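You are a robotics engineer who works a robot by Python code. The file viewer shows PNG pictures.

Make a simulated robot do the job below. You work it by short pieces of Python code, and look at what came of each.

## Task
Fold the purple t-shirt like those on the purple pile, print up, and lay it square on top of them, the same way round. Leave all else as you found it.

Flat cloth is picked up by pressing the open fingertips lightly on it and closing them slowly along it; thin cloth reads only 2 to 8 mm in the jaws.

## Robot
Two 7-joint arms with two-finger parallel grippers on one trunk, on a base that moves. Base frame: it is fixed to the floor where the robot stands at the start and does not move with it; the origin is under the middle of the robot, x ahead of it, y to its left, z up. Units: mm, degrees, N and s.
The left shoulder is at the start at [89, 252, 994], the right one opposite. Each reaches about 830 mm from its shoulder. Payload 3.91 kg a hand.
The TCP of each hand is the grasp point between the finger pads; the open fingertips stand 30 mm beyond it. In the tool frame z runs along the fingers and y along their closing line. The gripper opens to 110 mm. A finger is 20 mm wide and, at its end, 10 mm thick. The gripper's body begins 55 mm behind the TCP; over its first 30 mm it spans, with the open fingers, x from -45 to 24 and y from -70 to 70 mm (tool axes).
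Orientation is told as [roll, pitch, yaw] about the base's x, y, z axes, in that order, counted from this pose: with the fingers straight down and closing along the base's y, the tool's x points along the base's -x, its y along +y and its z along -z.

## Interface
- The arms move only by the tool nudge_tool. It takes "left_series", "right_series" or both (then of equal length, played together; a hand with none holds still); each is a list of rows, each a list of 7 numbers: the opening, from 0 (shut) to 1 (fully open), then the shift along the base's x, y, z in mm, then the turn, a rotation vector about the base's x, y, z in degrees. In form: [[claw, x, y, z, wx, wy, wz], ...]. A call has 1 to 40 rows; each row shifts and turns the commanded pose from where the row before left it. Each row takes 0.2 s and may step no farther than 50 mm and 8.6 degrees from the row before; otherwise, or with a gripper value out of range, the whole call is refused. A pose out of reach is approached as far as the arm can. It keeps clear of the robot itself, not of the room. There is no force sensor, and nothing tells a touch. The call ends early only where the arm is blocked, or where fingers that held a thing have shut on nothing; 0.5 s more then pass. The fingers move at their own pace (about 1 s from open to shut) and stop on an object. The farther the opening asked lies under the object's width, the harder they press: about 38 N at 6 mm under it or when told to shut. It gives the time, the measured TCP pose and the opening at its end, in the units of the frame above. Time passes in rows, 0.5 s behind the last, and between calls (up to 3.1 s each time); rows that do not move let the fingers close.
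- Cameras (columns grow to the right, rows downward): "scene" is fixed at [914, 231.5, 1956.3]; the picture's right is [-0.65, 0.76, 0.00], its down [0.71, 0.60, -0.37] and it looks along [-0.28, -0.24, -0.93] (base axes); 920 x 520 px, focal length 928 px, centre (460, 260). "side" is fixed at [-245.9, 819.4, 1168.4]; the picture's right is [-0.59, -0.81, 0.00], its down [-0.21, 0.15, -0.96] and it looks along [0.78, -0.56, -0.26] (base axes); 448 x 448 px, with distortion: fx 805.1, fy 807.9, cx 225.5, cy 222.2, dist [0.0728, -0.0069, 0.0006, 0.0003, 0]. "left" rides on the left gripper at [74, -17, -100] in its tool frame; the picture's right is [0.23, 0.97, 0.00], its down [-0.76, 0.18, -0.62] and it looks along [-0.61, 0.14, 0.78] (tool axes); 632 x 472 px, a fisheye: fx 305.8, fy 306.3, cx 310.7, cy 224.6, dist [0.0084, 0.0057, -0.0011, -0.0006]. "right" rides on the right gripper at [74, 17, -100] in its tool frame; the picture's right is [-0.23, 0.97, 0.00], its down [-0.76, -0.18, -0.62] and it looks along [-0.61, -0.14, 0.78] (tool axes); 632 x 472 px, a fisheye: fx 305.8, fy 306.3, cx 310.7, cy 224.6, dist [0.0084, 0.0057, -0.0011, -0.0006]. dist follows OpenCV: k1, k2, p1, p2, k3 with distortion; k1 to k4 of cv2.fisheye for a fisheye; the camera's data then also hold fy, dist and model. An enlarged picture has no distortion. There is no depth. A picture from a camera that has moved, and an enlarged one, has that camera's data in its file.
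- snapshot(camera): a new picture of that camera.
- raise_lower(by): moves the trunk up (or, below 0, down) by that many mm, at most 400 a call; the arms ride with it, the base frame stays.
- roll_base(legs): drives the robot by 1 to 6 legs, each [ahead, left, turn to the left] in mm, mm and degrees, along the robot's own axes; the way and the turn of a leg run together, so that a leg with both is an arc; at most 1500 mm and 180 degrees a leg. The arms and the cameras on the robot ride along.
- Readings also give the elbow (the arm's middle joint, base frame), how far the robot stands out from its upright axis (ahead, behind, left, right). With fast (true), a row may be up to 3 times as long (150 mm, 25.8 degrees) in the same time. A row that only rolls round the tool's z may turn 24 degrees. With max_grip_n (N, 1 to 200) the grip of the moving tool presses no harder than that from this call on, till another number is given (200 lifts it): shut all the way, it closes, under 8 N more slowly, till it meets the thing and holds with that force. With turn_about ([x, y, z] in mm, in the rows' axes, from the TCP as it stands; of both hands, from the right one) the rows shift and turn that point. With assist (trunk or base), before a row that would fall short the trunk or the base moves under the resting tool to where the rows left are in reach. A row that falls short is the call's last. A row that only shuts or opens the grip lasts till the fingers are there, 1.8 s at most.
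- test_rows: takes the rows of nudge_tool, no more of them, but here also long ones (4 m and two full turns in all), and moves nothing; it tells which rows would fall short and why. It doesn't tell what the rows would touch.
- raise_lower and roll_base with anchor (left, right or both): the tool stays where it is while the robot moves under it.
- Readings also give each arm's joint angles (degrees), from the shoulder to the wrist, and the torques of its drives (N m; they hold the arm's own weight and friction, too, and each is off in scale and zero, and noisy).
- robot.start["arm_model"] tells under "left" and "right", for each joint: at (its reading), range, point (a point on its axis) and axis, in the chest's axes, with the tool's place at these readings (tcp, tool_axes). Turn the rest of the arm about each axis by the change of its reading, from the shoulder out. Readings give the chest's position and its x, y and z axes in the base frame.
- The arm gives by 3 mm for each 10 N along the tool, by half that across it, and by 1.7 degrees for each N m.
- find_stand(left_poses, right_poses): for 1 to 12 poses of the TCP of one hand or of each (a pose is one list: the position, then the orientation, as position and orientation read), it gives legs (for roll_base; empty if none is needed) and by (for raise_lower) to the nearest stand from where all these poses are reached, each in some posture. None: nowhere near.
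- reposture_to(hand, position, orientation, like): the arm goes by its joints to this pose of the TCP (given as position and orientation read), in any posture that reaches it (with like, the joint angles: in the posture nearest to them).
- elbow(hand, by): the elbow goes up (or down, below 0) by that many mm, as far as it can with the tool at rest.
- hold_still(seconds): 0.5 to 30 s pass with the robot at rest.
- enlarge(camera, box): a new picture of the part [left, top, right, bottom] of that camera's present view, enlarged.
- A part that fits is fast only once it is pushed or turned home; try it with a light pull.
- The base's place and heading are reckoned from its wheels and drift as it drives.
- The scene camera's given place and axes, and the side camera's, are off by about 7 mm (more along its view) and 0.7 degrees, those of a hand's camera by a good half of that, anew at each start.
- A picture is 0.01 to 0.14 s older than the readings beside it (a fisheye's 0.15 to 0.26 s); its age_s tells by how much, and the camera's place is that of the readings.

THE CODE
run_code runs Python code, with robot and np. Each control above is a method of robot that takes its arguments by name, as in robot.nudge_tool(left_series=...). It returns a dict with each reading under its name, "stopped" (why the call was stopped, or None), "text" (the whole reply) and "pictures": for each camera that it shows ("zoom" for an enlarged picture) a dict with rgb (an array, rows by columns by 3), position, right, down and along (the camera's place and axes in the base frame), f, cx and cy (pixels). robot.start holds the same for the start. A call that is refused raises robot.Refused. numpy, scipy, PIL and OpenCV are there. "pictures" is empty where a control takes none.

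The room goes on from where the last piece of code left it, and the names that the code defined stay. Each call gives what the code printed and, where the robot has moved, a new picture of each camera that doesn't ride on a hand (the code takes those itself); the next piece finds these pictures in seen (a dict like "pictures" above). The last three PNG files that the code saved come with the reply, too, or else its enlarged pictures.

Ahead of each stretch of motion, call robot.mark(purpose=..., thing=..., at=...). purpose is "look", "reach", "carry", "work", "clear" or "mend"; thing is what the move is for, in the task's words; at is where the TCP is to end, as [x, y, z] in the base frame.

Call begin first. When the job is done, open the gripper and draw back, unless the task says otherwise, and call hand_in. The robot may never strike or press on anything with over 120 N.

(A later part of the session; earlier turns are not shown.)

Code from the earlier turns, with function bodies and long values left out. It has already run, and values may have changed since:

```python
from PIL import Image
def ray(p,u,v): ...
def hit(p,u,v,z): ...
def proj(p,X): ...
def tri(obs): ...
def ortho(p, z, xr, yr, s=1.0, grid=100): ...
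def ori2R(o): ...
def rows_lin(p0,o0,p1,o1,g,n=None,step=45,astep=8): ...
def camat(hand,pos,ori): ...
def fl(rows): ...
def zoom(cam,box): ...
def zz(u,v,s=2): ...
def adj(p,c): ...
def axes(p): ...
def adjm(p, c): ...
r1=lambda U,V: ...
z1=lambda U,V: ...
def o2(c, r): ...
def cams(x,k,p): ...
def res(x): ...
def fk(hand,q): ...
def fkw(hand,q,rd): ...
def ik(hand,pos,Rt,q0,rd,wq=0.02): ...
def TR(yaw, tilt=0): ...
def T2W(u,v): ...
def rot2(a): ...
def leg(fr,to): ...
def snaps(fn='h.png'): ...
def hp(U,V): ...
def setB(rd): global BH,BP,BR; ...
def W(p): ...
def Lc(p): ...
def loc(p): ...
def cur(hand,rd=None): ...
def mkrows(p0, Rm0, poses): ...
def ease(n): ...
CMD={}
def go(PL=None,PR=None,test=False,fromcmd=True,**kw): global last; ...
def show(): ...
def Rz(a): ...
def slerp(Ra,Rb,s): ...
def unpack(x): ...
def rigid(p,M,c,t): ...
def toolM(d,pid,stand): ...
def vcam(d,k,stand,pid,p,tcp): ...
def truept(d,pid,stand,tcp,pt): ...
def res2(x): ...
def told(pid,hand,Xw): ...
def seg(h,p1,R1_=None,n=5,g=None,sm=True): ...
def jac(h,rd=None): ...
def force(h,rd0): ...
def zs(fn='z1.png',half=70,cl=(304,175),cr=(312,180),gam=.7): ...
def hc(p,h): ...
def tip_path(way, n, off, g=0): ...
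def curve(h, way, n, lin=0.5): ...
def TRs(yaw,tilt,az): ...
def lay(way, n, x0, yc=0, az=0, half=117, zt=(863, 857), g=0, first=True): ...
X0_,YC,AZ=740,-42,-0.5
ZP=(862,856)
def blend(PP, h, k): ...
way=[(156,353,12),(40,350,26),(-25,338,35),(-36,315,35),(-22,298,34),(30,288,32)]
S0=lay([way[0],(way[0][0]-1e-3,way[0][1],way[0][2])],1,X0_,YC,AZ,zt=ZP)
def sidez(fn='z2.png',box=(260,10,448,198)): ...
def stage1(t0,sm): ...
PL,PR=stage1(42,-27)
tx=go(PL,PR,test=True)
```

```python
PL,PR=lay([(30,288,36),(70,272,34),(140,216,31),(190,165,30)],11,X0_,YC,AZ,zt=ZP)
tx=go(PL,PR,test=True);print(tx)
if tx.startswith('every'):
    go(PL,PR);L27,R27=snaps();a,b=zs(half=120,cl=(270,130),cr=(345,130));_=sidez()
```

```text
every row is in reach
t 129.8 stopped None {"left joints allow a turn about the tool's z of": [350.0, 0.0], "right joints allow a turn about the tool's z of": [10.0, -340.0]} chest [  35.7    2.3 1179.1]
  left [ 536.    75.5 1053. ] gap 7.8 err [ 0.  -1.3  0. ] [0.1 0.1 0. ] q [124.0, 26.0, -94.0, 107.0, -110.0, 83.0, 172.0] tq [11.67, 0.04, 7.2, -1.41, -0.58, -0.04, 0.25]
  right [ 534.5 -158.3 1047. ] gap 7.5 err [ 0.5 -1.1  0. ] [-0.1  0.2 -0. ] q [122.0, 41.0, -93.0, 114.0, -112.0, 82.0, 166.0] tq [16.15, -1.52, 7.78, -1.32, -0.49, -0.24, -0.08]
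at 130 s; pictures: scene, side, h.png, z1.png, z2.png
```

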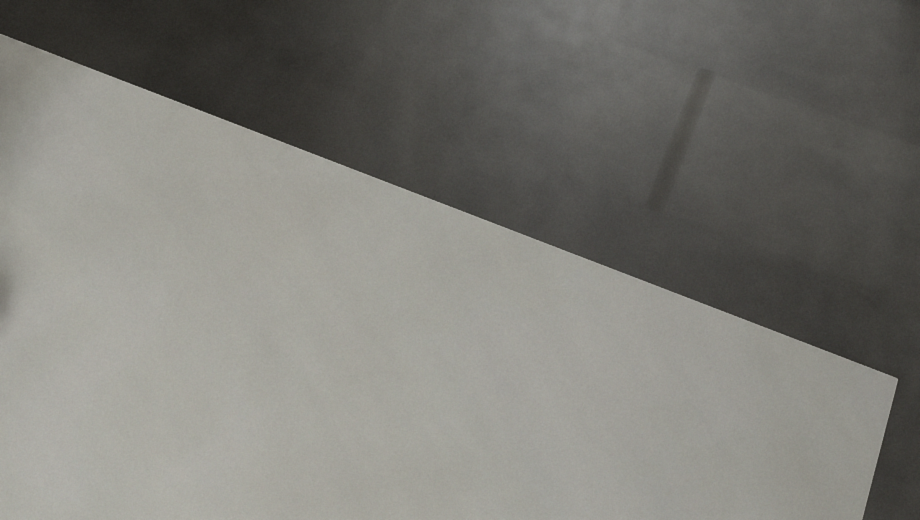

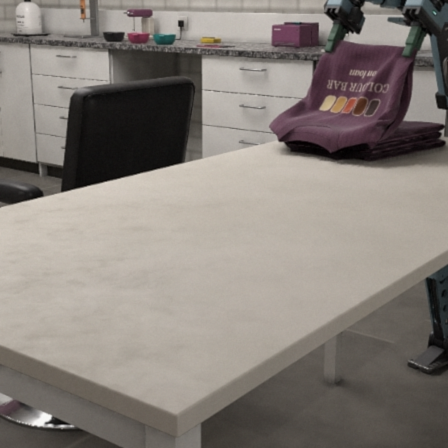

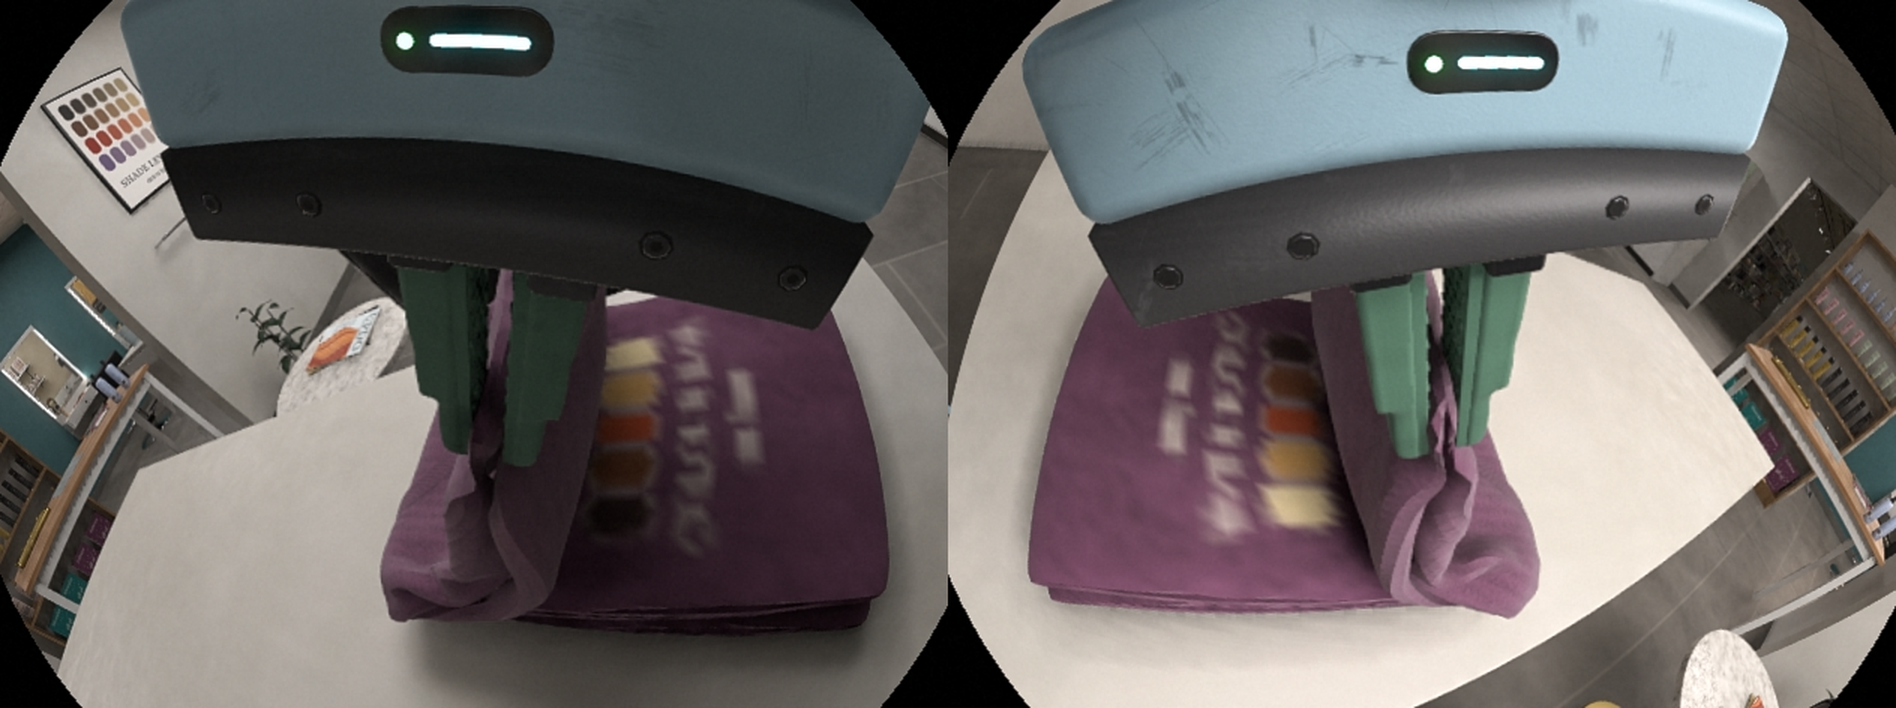

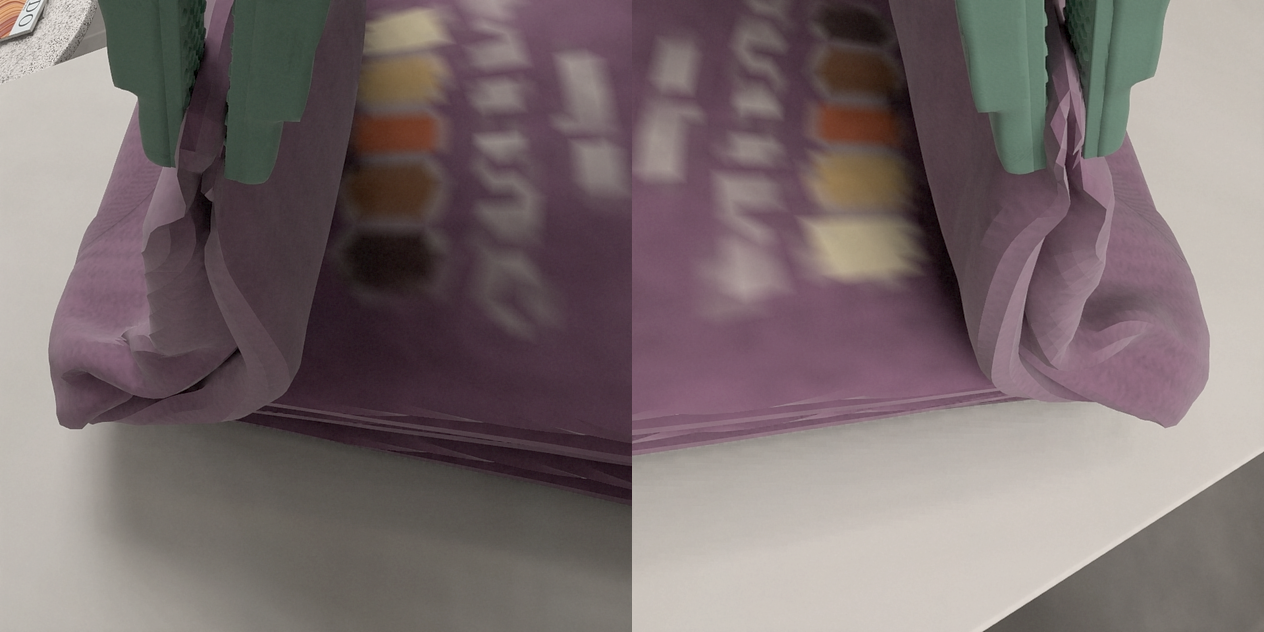

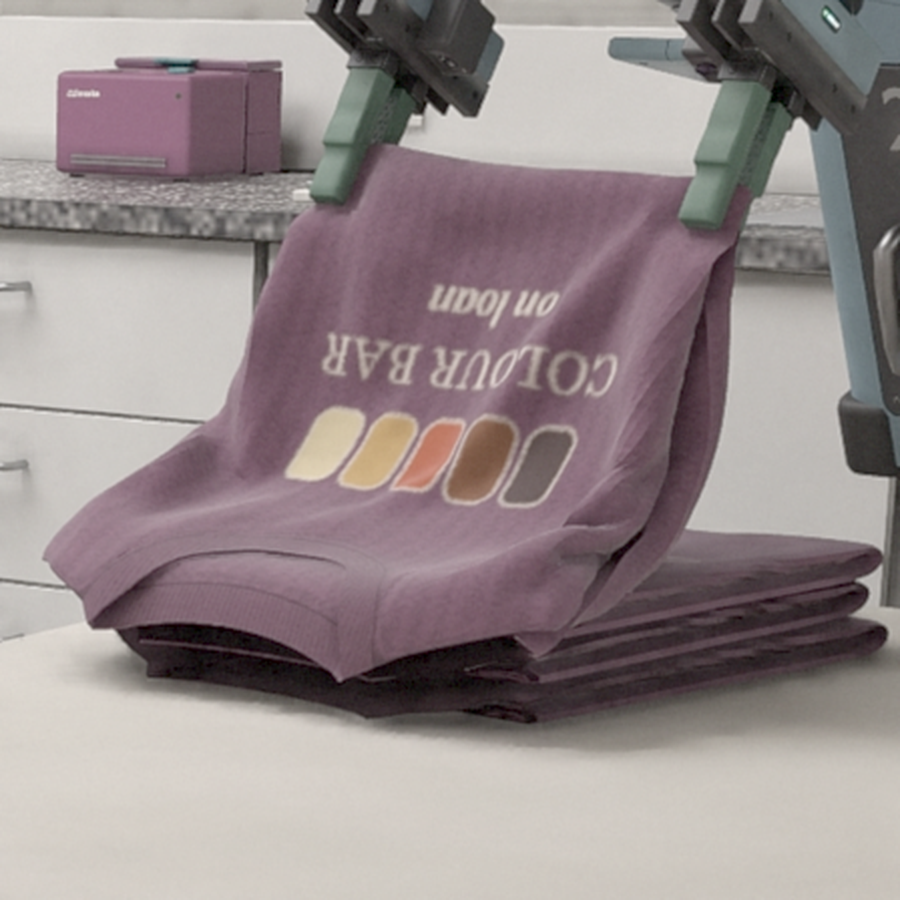

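```python
PL,PR=lay([(190,165,30),(250,105,27),(295,58,26),(318,36,26)],10,X0_,YC,AZ,zt=ZP)
tx=go(PL,PR,test=True);print(tx)
if tx.startswith('every'):
    go(PL,PR);L28,R28=snaps();_=sidez()
    Image.fromarray(np.hstack([ortho(hc(L28,'left'),876,(320,850),(-230,150),2,50),ortho(hc(R28,'right'),870,(320,850),(-230,150),2,50)])).save('o.png')
```

```text
every row is in reach
t 132.8 stopped None {"left joints allow a turn about the tool's z of": [360.0, 0.0], "right joints allow a turn about the tool's z of": [20.0, -360.0]} chest [  36.3    2.3 1177.6]
  left [410.6  77.2 924.4] gap 7.8 err [ 0.7 -0.7 -0.6] [ 0.1 -0.  -0. ] q [78.0, 25.0, -70.0, 128.0, -142.0, 110.0, 172.0] tq [9.22, -0.24, 5.57, 2.1, -0.24, 0.11, 0.28]
  right [ 408.4 -157.   918.8] gap 7.5 err [ 0.5 -0.9 -0.2] [ 0.1 -0.   0.1] q [81.0, 44.0, -73.0, 136.0, -137.0, 99.0, 172.0] tq [13.12, 2.09, 6.61, 3.47, -0.19, -0.02, -0.07]
at 133 s; pictures: scene, side, h.png, z2.png, o.png
```

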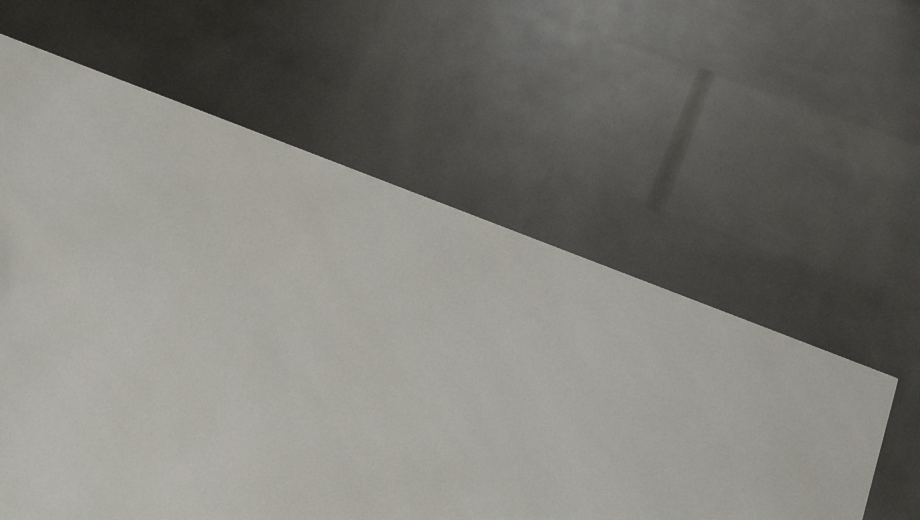

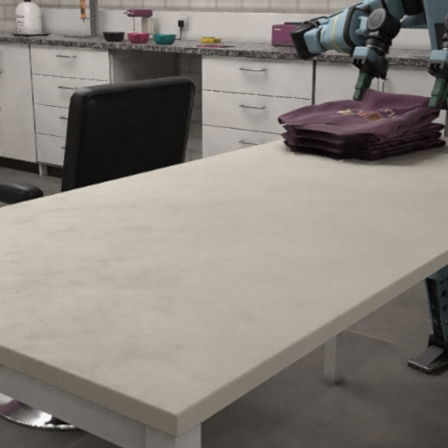

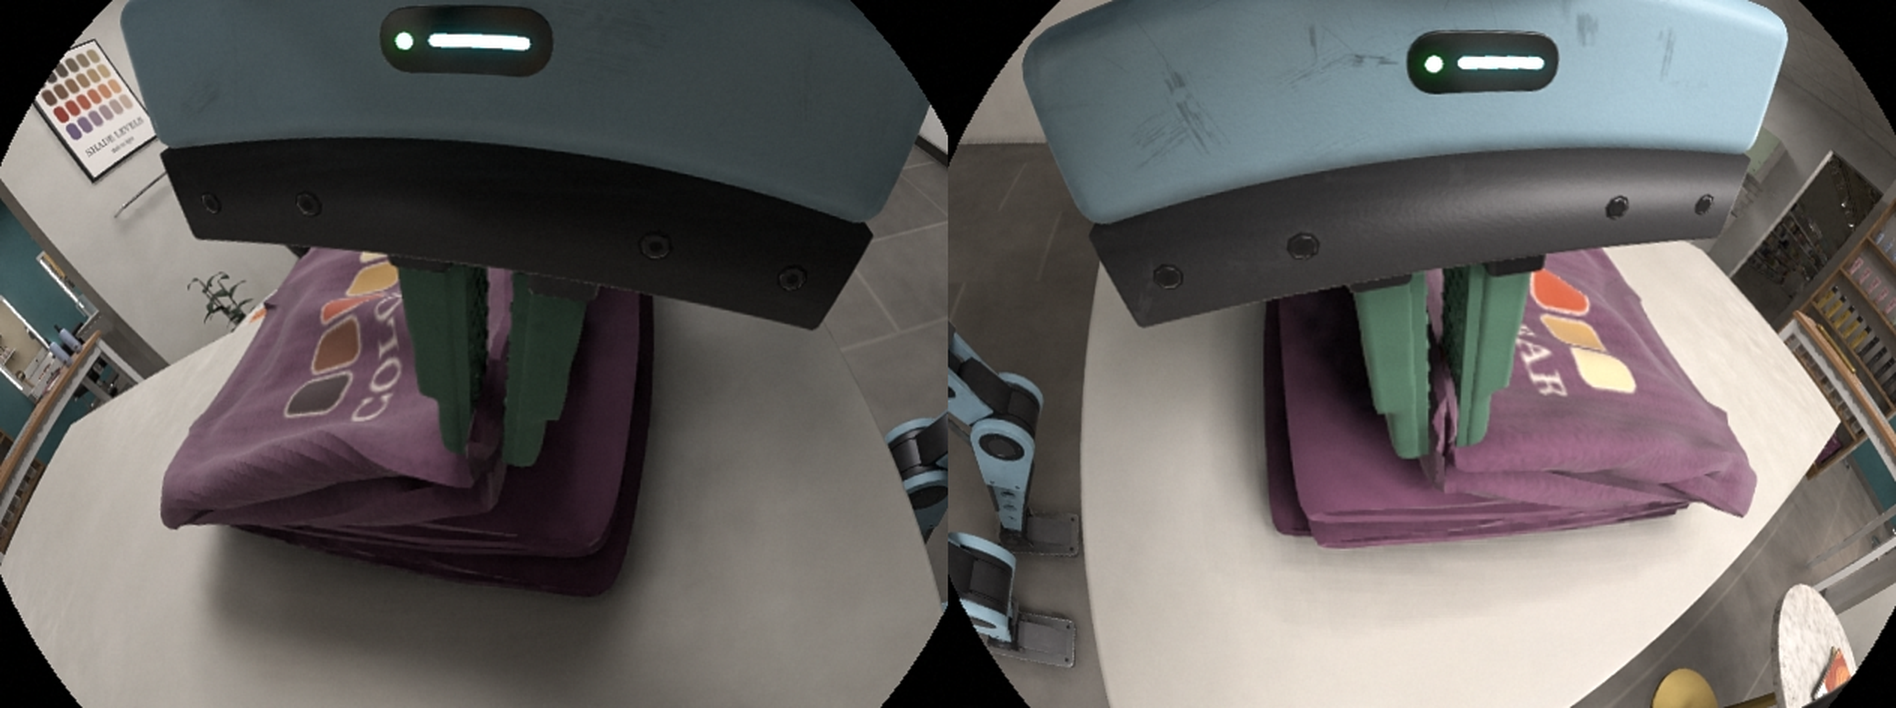

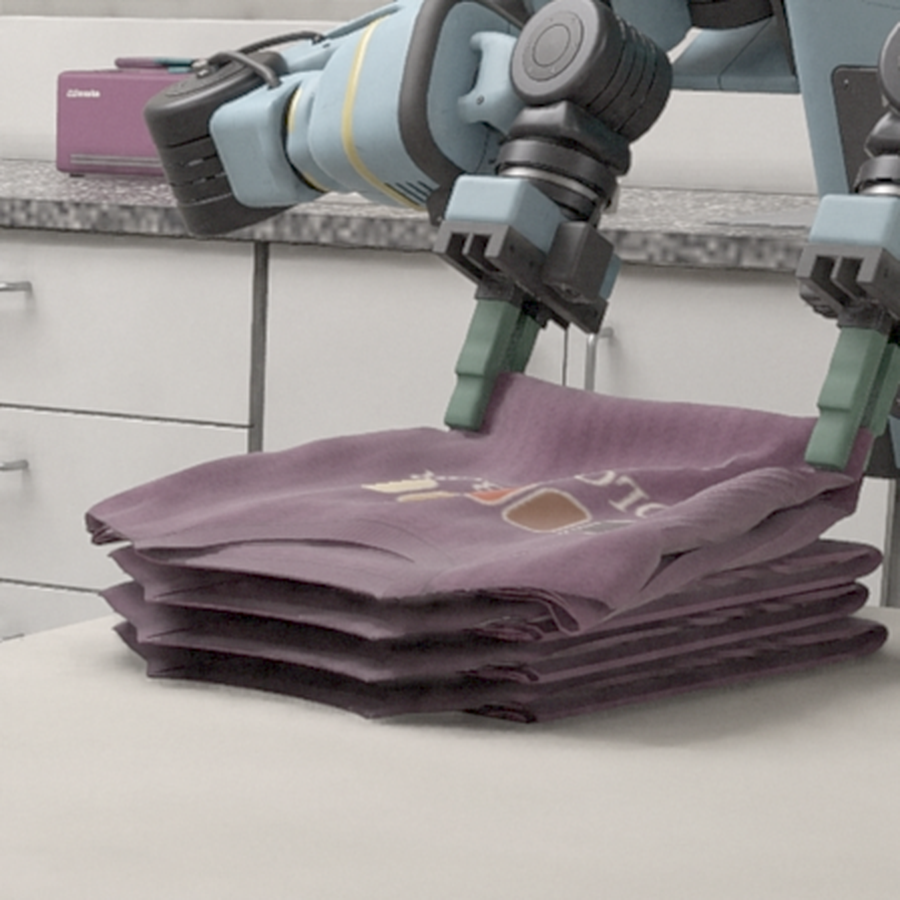

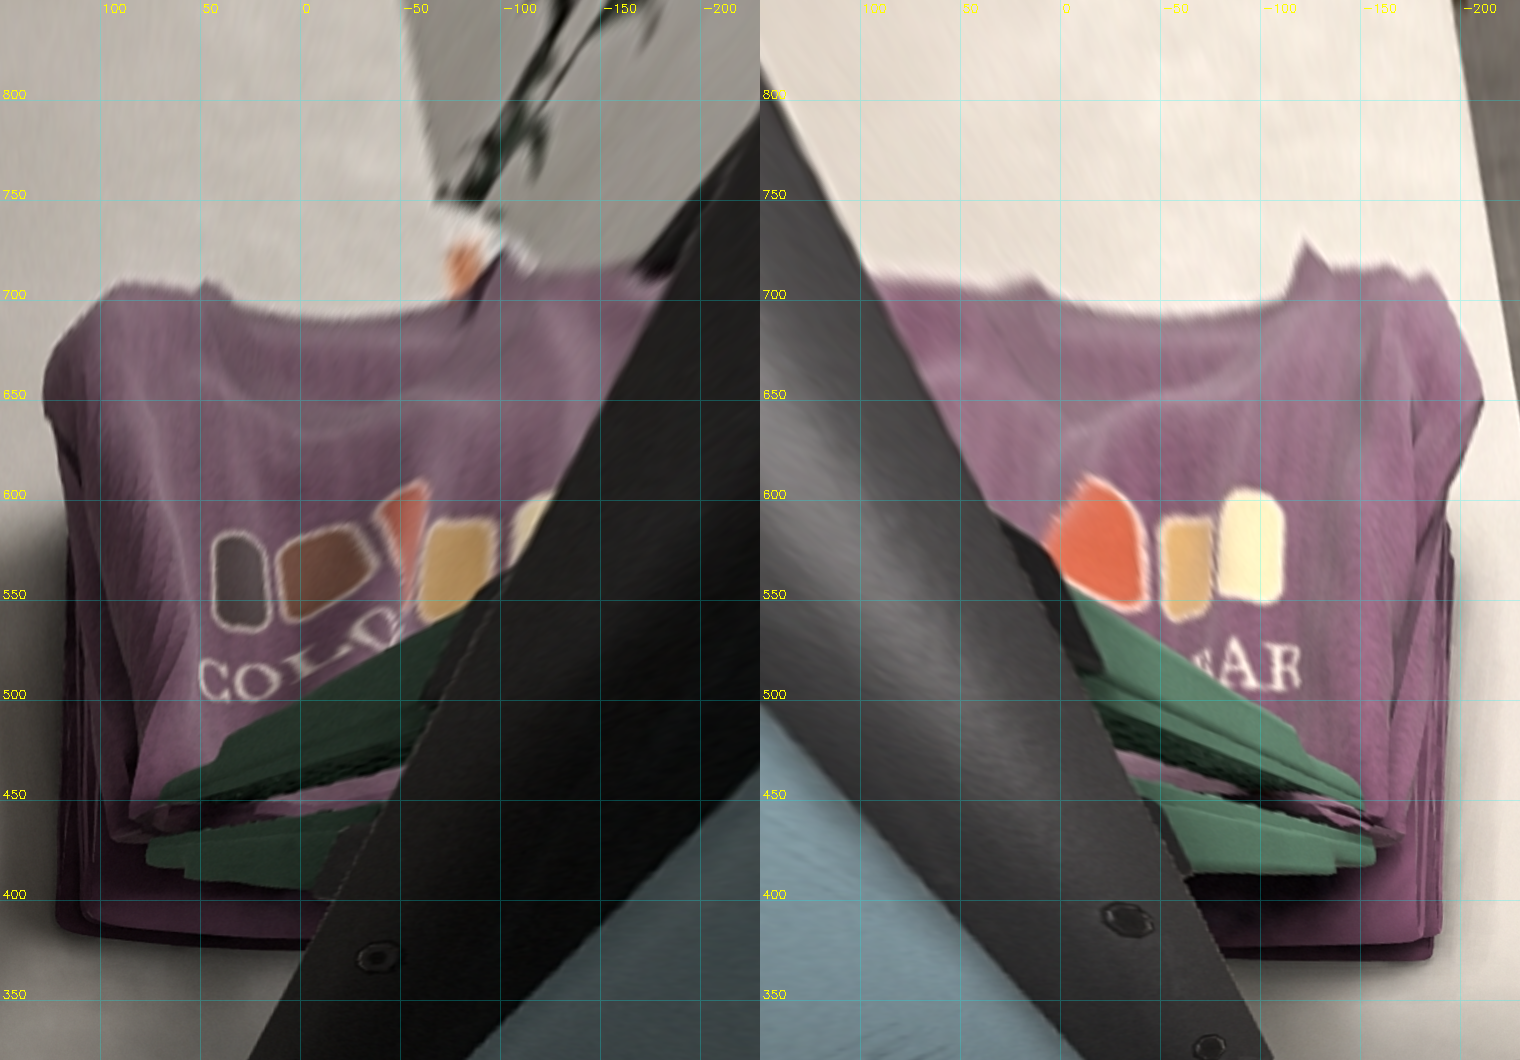

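```python
PL,PR=lay([(318,36,26),(325,27,27),(329,19,28)],3,X0_,YC,AZ,zt=ZP)
sv=dict(CMD);Q={}
for h,PP,yaw,sg in(('left',PL,-90,1),('right',PR,90,-1)):
    CMD[h]=(PP[-1][1],PP[-1][2]);p0,Rm0=CMD[h]
    Q[h]=[(0.32,p0,Rm0)]+curve(h,[(p0+[-14,0,30],TRs(yaw,26,AZ),.4),(p0+[-8,sg*12,70],TRs(yaw,19,AZ),.6),(np.array([520,YC+sg*215,1110]),TRs(yaw,5,AZ),1)],11,lin=.5)
CMD.update(sv)
tx=go(PL+Q['left'],PR+Q['right'],test=True);print(tx)
if tx.startswith('every'):
    go(PL,PR);L29,R29=snaps();_=sidez()
```

```text
left hand would fall short: row 6, 7 (row 6: joint 6, 7 at its end (1 is at the shoulder); short by 11.0 mm and 1.0 degrees; another posture of the arm reaches the last pose; with assist the robot looks for a place from which the rows are in reach)
at 133 s; pictures: scene, side
```

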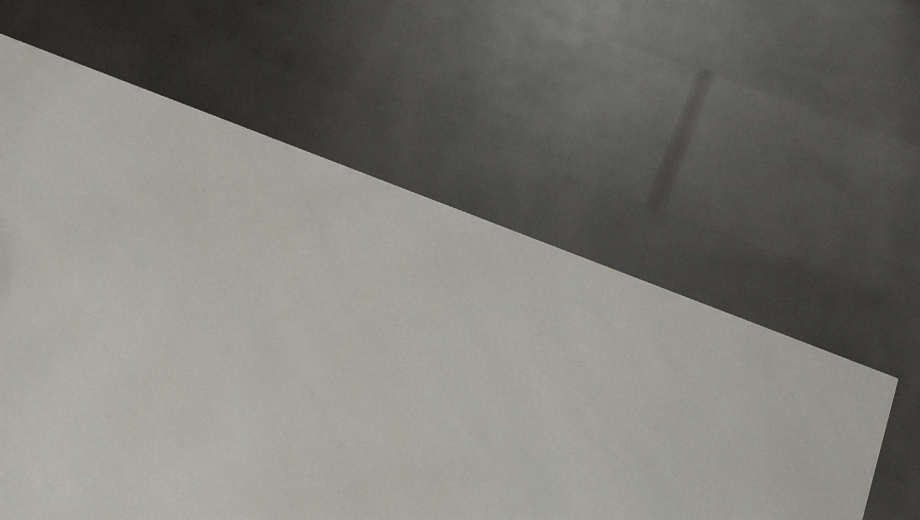

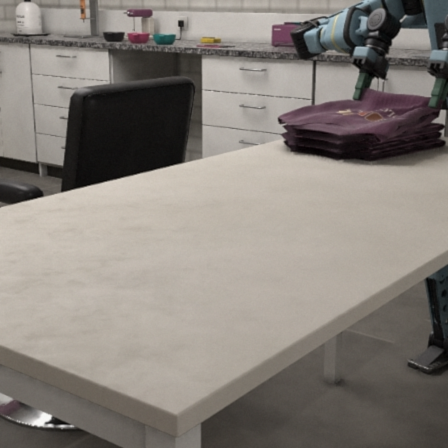

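```python
sv=dict(CMD);Q={}
for h,PP,yaw,sg in(('left',PL,-90,1),('right',PR,90,-1)):
    CMD[h]=(PP[-1][1],PP[-1][2]);p0,Rm0=CMD[h]
    Q[h]=[(0.32,p0,Rm0)]+curve(h,[(p0+[-7,sg*20,16],TRs(yaw,27,AZ),.4),(p0+[-5,sg*50,55],TRs(yaw,22,AZ),.55),(np.array([520,YC+sg*215,1110]),TRs(yaw,5,AZ),1)],11,lin=.5)
CMD.update(sv)
tx=go(PL+Q['left'],PR+Q['right'],test=True);print(tx)
if tx.startswith('every'):
    go(PL,PR);L29,R29=snaps();_=sidez()
```

```text
every row is in reach
t 134.0 stopped None {"left joints allow a turn about the tool's z of": [360.0, -10.0], "right joints allow a turn about the tool's z of": [30.0, -360.0]} chest [  35.9    2.4 1178.6]
  left [398.5  77.9 907.8] gap 7.8 err [ 0.5 -0.1  0.3] [ 0.1 -0.  -0.1] q [74.0, 25.0, -72.0, 130.0, -149.0, 110.0, 172.0] tq [7.68, -0.11, 4.92, 2.1, -0.33, -0.05, 0.22]
  right [ 396.4 -156.4  902. ] gap 7.5 err [ 0.5 -0.4  0.5] [0.  0.1 0.1] q [76.0, 43.0, -73.0, 138.0, -144.0, 100.0, 172.0] tq [11.05, 2.26, 5.11, 3.67, -0.29, -0.33, 0.04]
at 135 s; pictures: scene, side, h.png, z2.png
```

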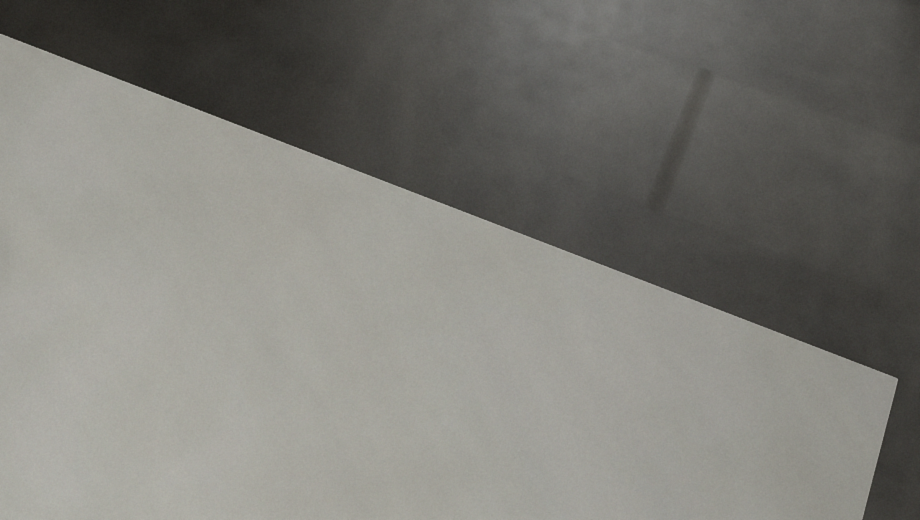

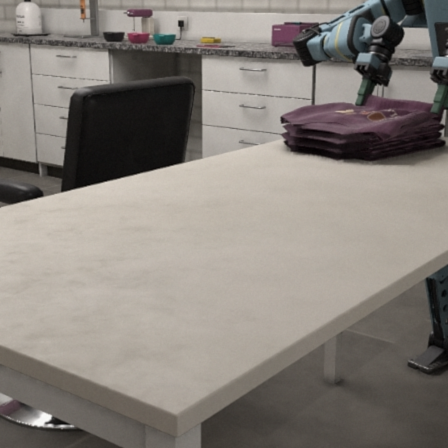

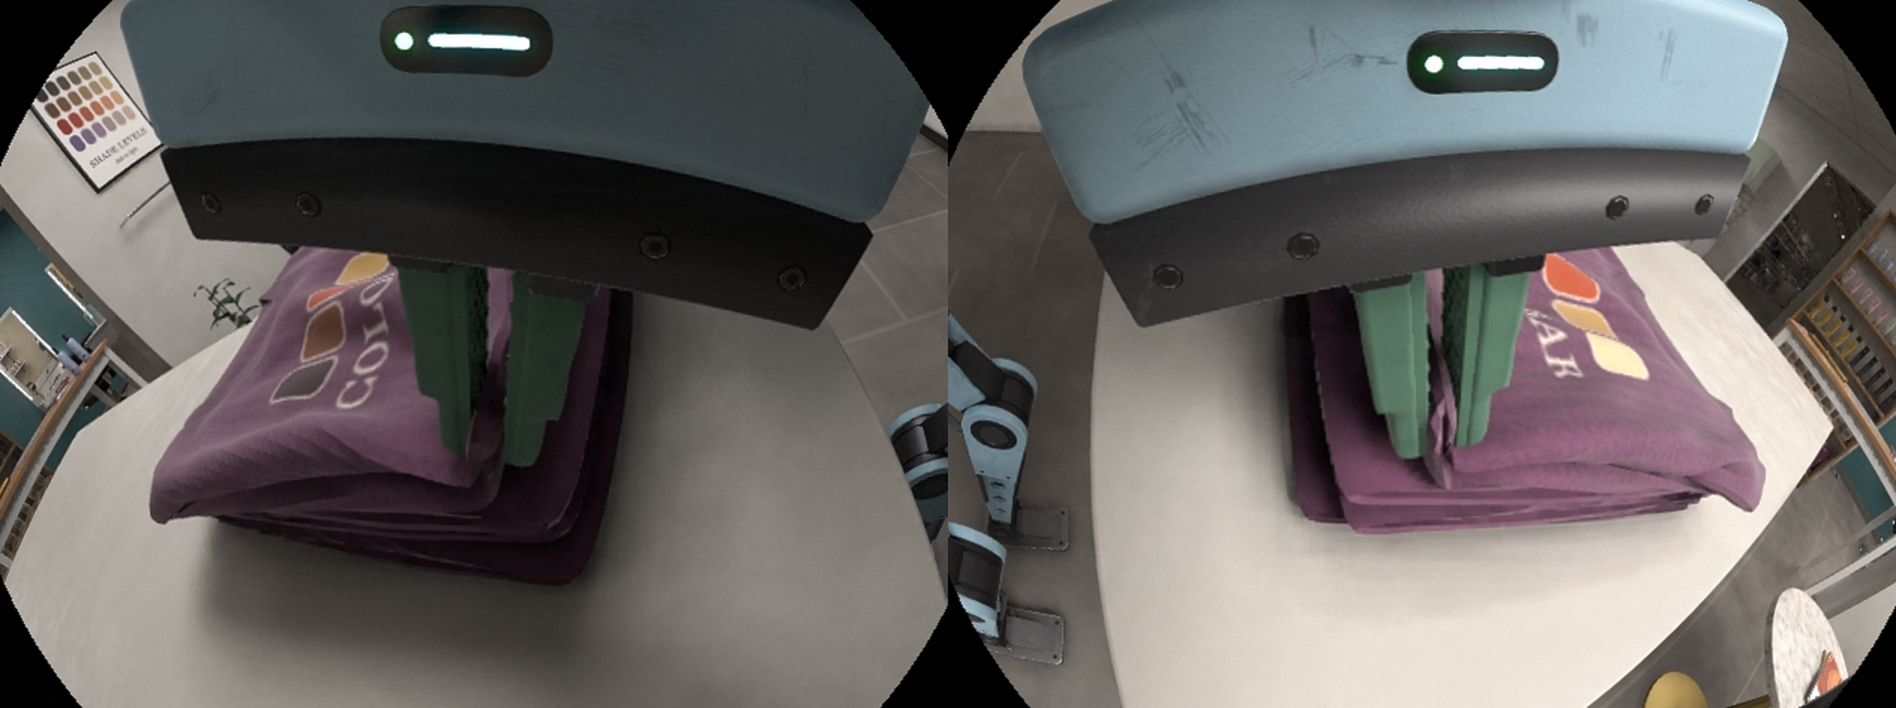

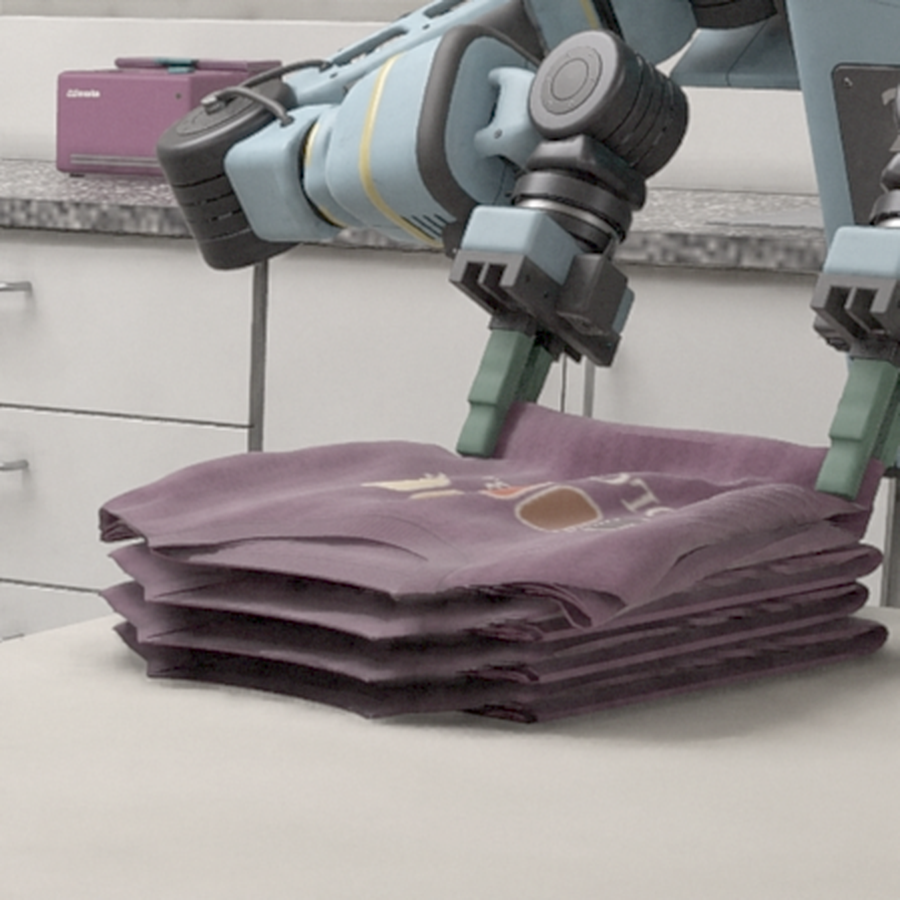

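```python
robot.mark(purpose='clear',thing='purple t-shirt',at=W([520,YC+215,1110]).tolist())
go(Q['left'],Q['right']);L30,R30=snaps();ZD30=sidez()
ZL30=zoom('left',[150,40,450,290]);ZR30=zoom('right',[170,40,470,290])
Image.fromarray(np.hstack([ortho(hc(ZL30,'left'),880,(320,820),(-250,170),2,50),ortho(hc(ZR30,'right'),874,(320,820),(-250,170),2,50)])).save('o.png')
```

```text
t 143.1 stopped None {"left joints allow a turn about the tool's z of": [320.0, -20.0], "right joints allow a turn about the tool's z of": [30.0, -310.0]} chest [  36.1    2.5 1177.2]
  left [ 519.9  172.2 1110.3] gap 110.2 err [-0.1 -0.8  0.3] [ 0.   0.3 -0. ] q [122.0, 35.0, -80.0, 95.0, -85.0, 102.0, 151.0] tq [11.96, 0.22, 7.11, -0.82, -0.24, 0.04, 0.27]
  right [ 520.4 -257.7 1110.6] gap 110.2 err [ 0.4 -0.7  0.6] [ 0.1 -0.   0.1] q [120.0, 47.0, -77.0, 98.0, -87.0, 104.0, 142.0] tq [16.18, -0.57, 7.09, -0.08, -0.07, -0.32, 0.02]
at 143 s; pictures: scene, side, h.png, z2.png, o.png
```

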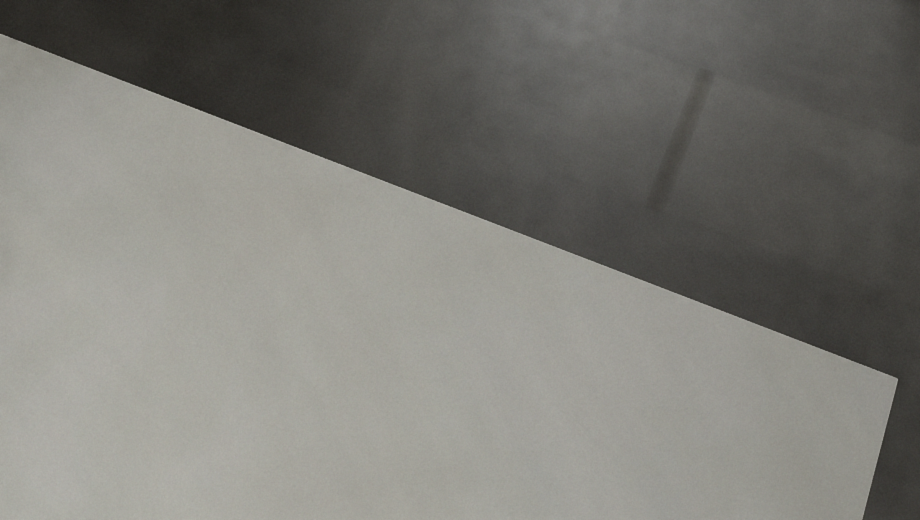

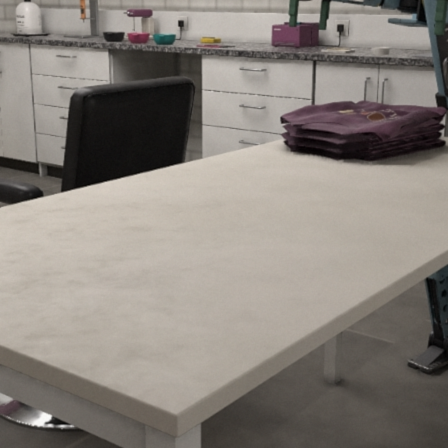

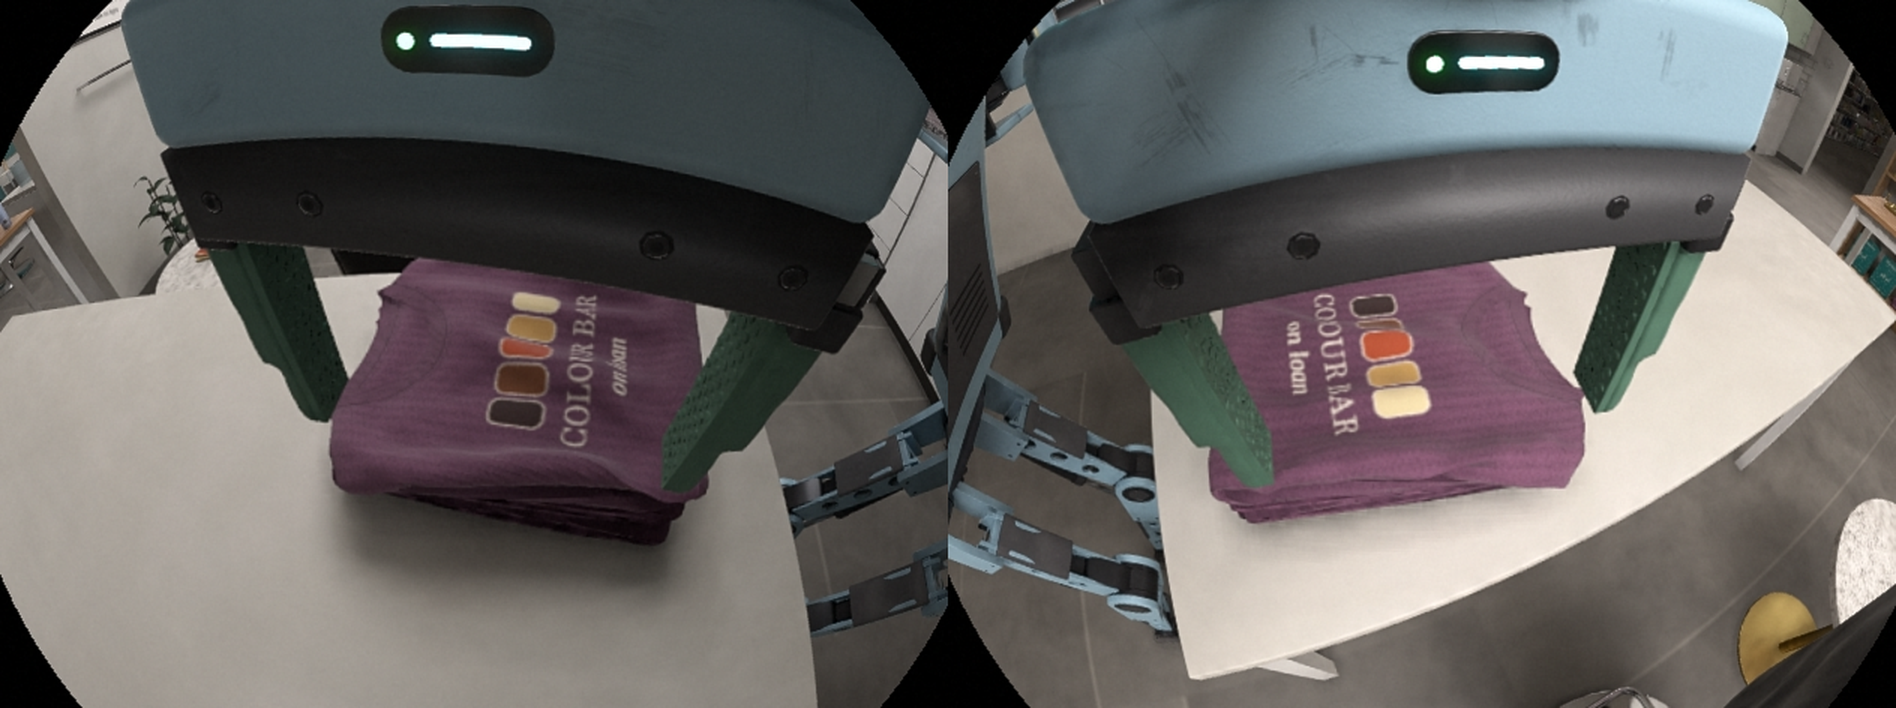

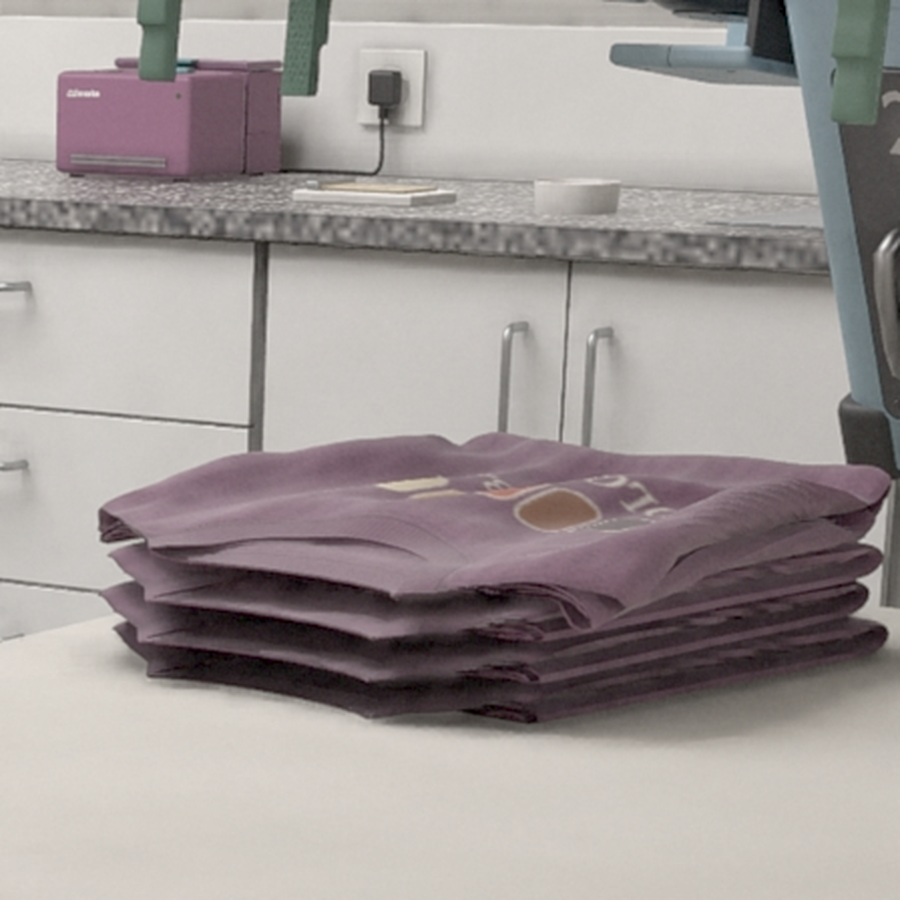

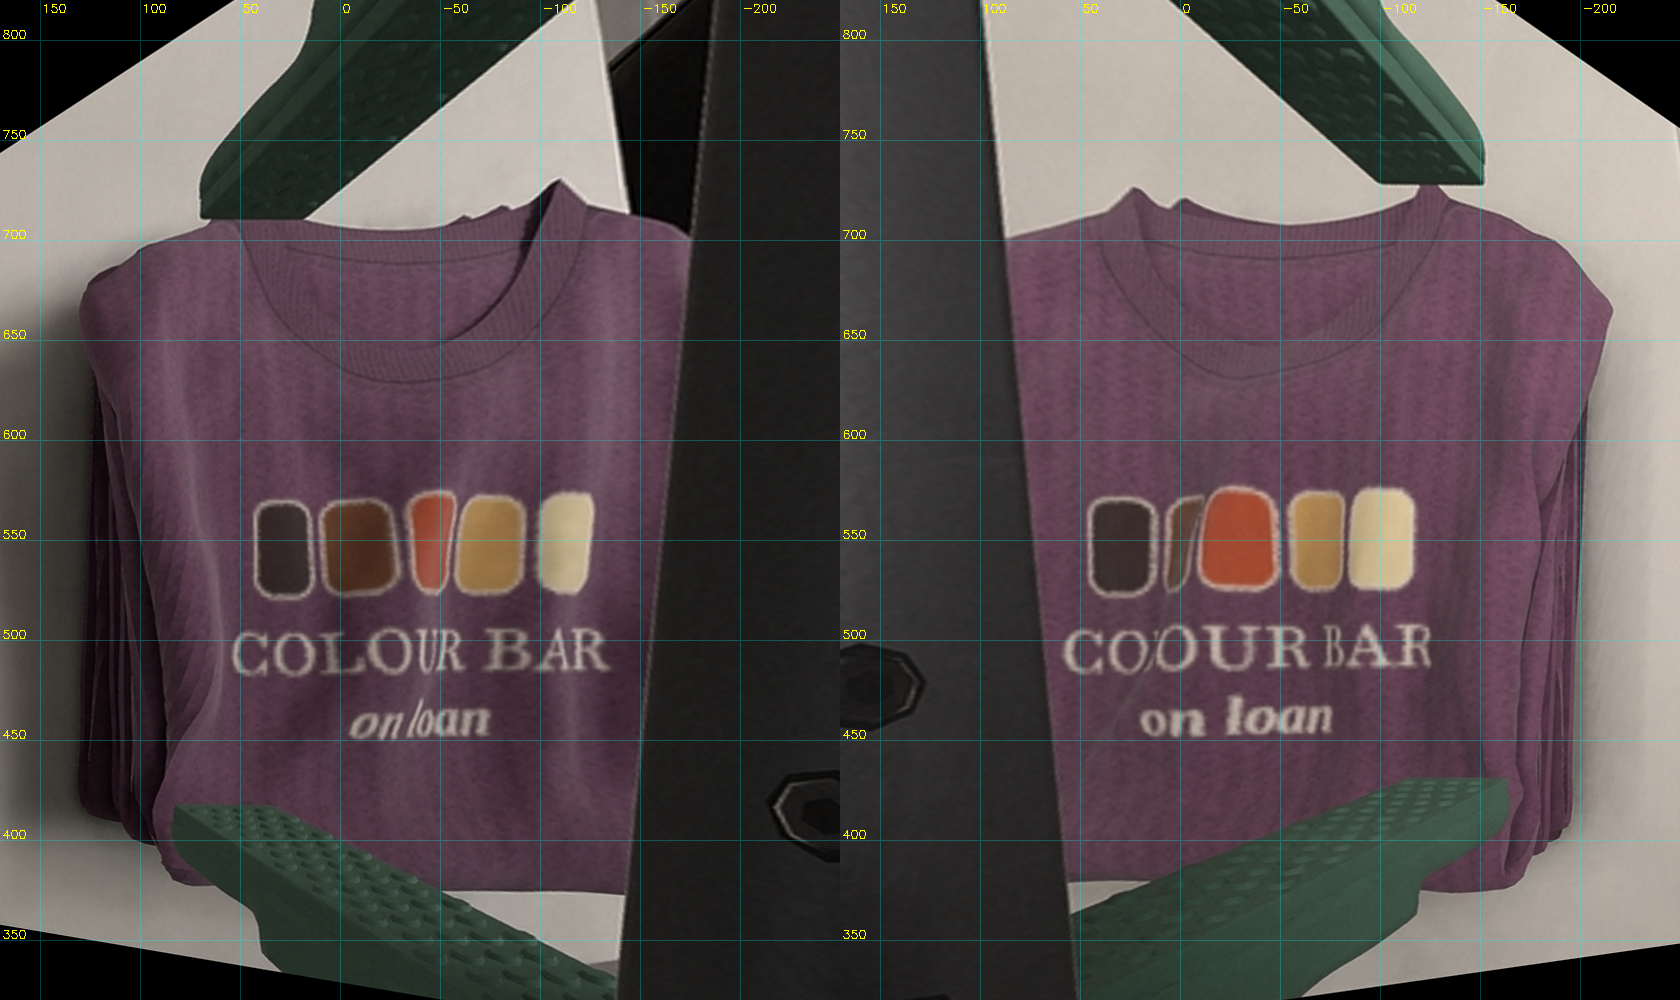

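```python
def hz(h,U,V,half):
    u,v=hp(U-(948 if h=='right' else 0),V);return zoom(h,[u-half,v-half,u+half,v+half])
ZA1=hz('left',395,465,65);ZA2=hz('right',1525,450,65)
im=np.hstack([ZA1['rgb'][::-1,::-1],ZA2['rgb'][::-1,::-1]]);Image.fromarray((255*(im/255.)**.55).astype(np.uint8)).resize((1896,948),Image.LANCZOS).save('z1.png')
ZA3=zoom('side',[340,100,415,175]);ZA4=zoom('side',[272,95,347,170])
im=np.hstack([ZA4['rgb'],ZA3['rgb']]);Image.fromarray((255*(im/255.)**.5).astype(np.uint8)).resize((1792,896),Image.LANCZOS).save('z2.png')
```

```text
at 143 s; pictures: z1.png, z2.png
```

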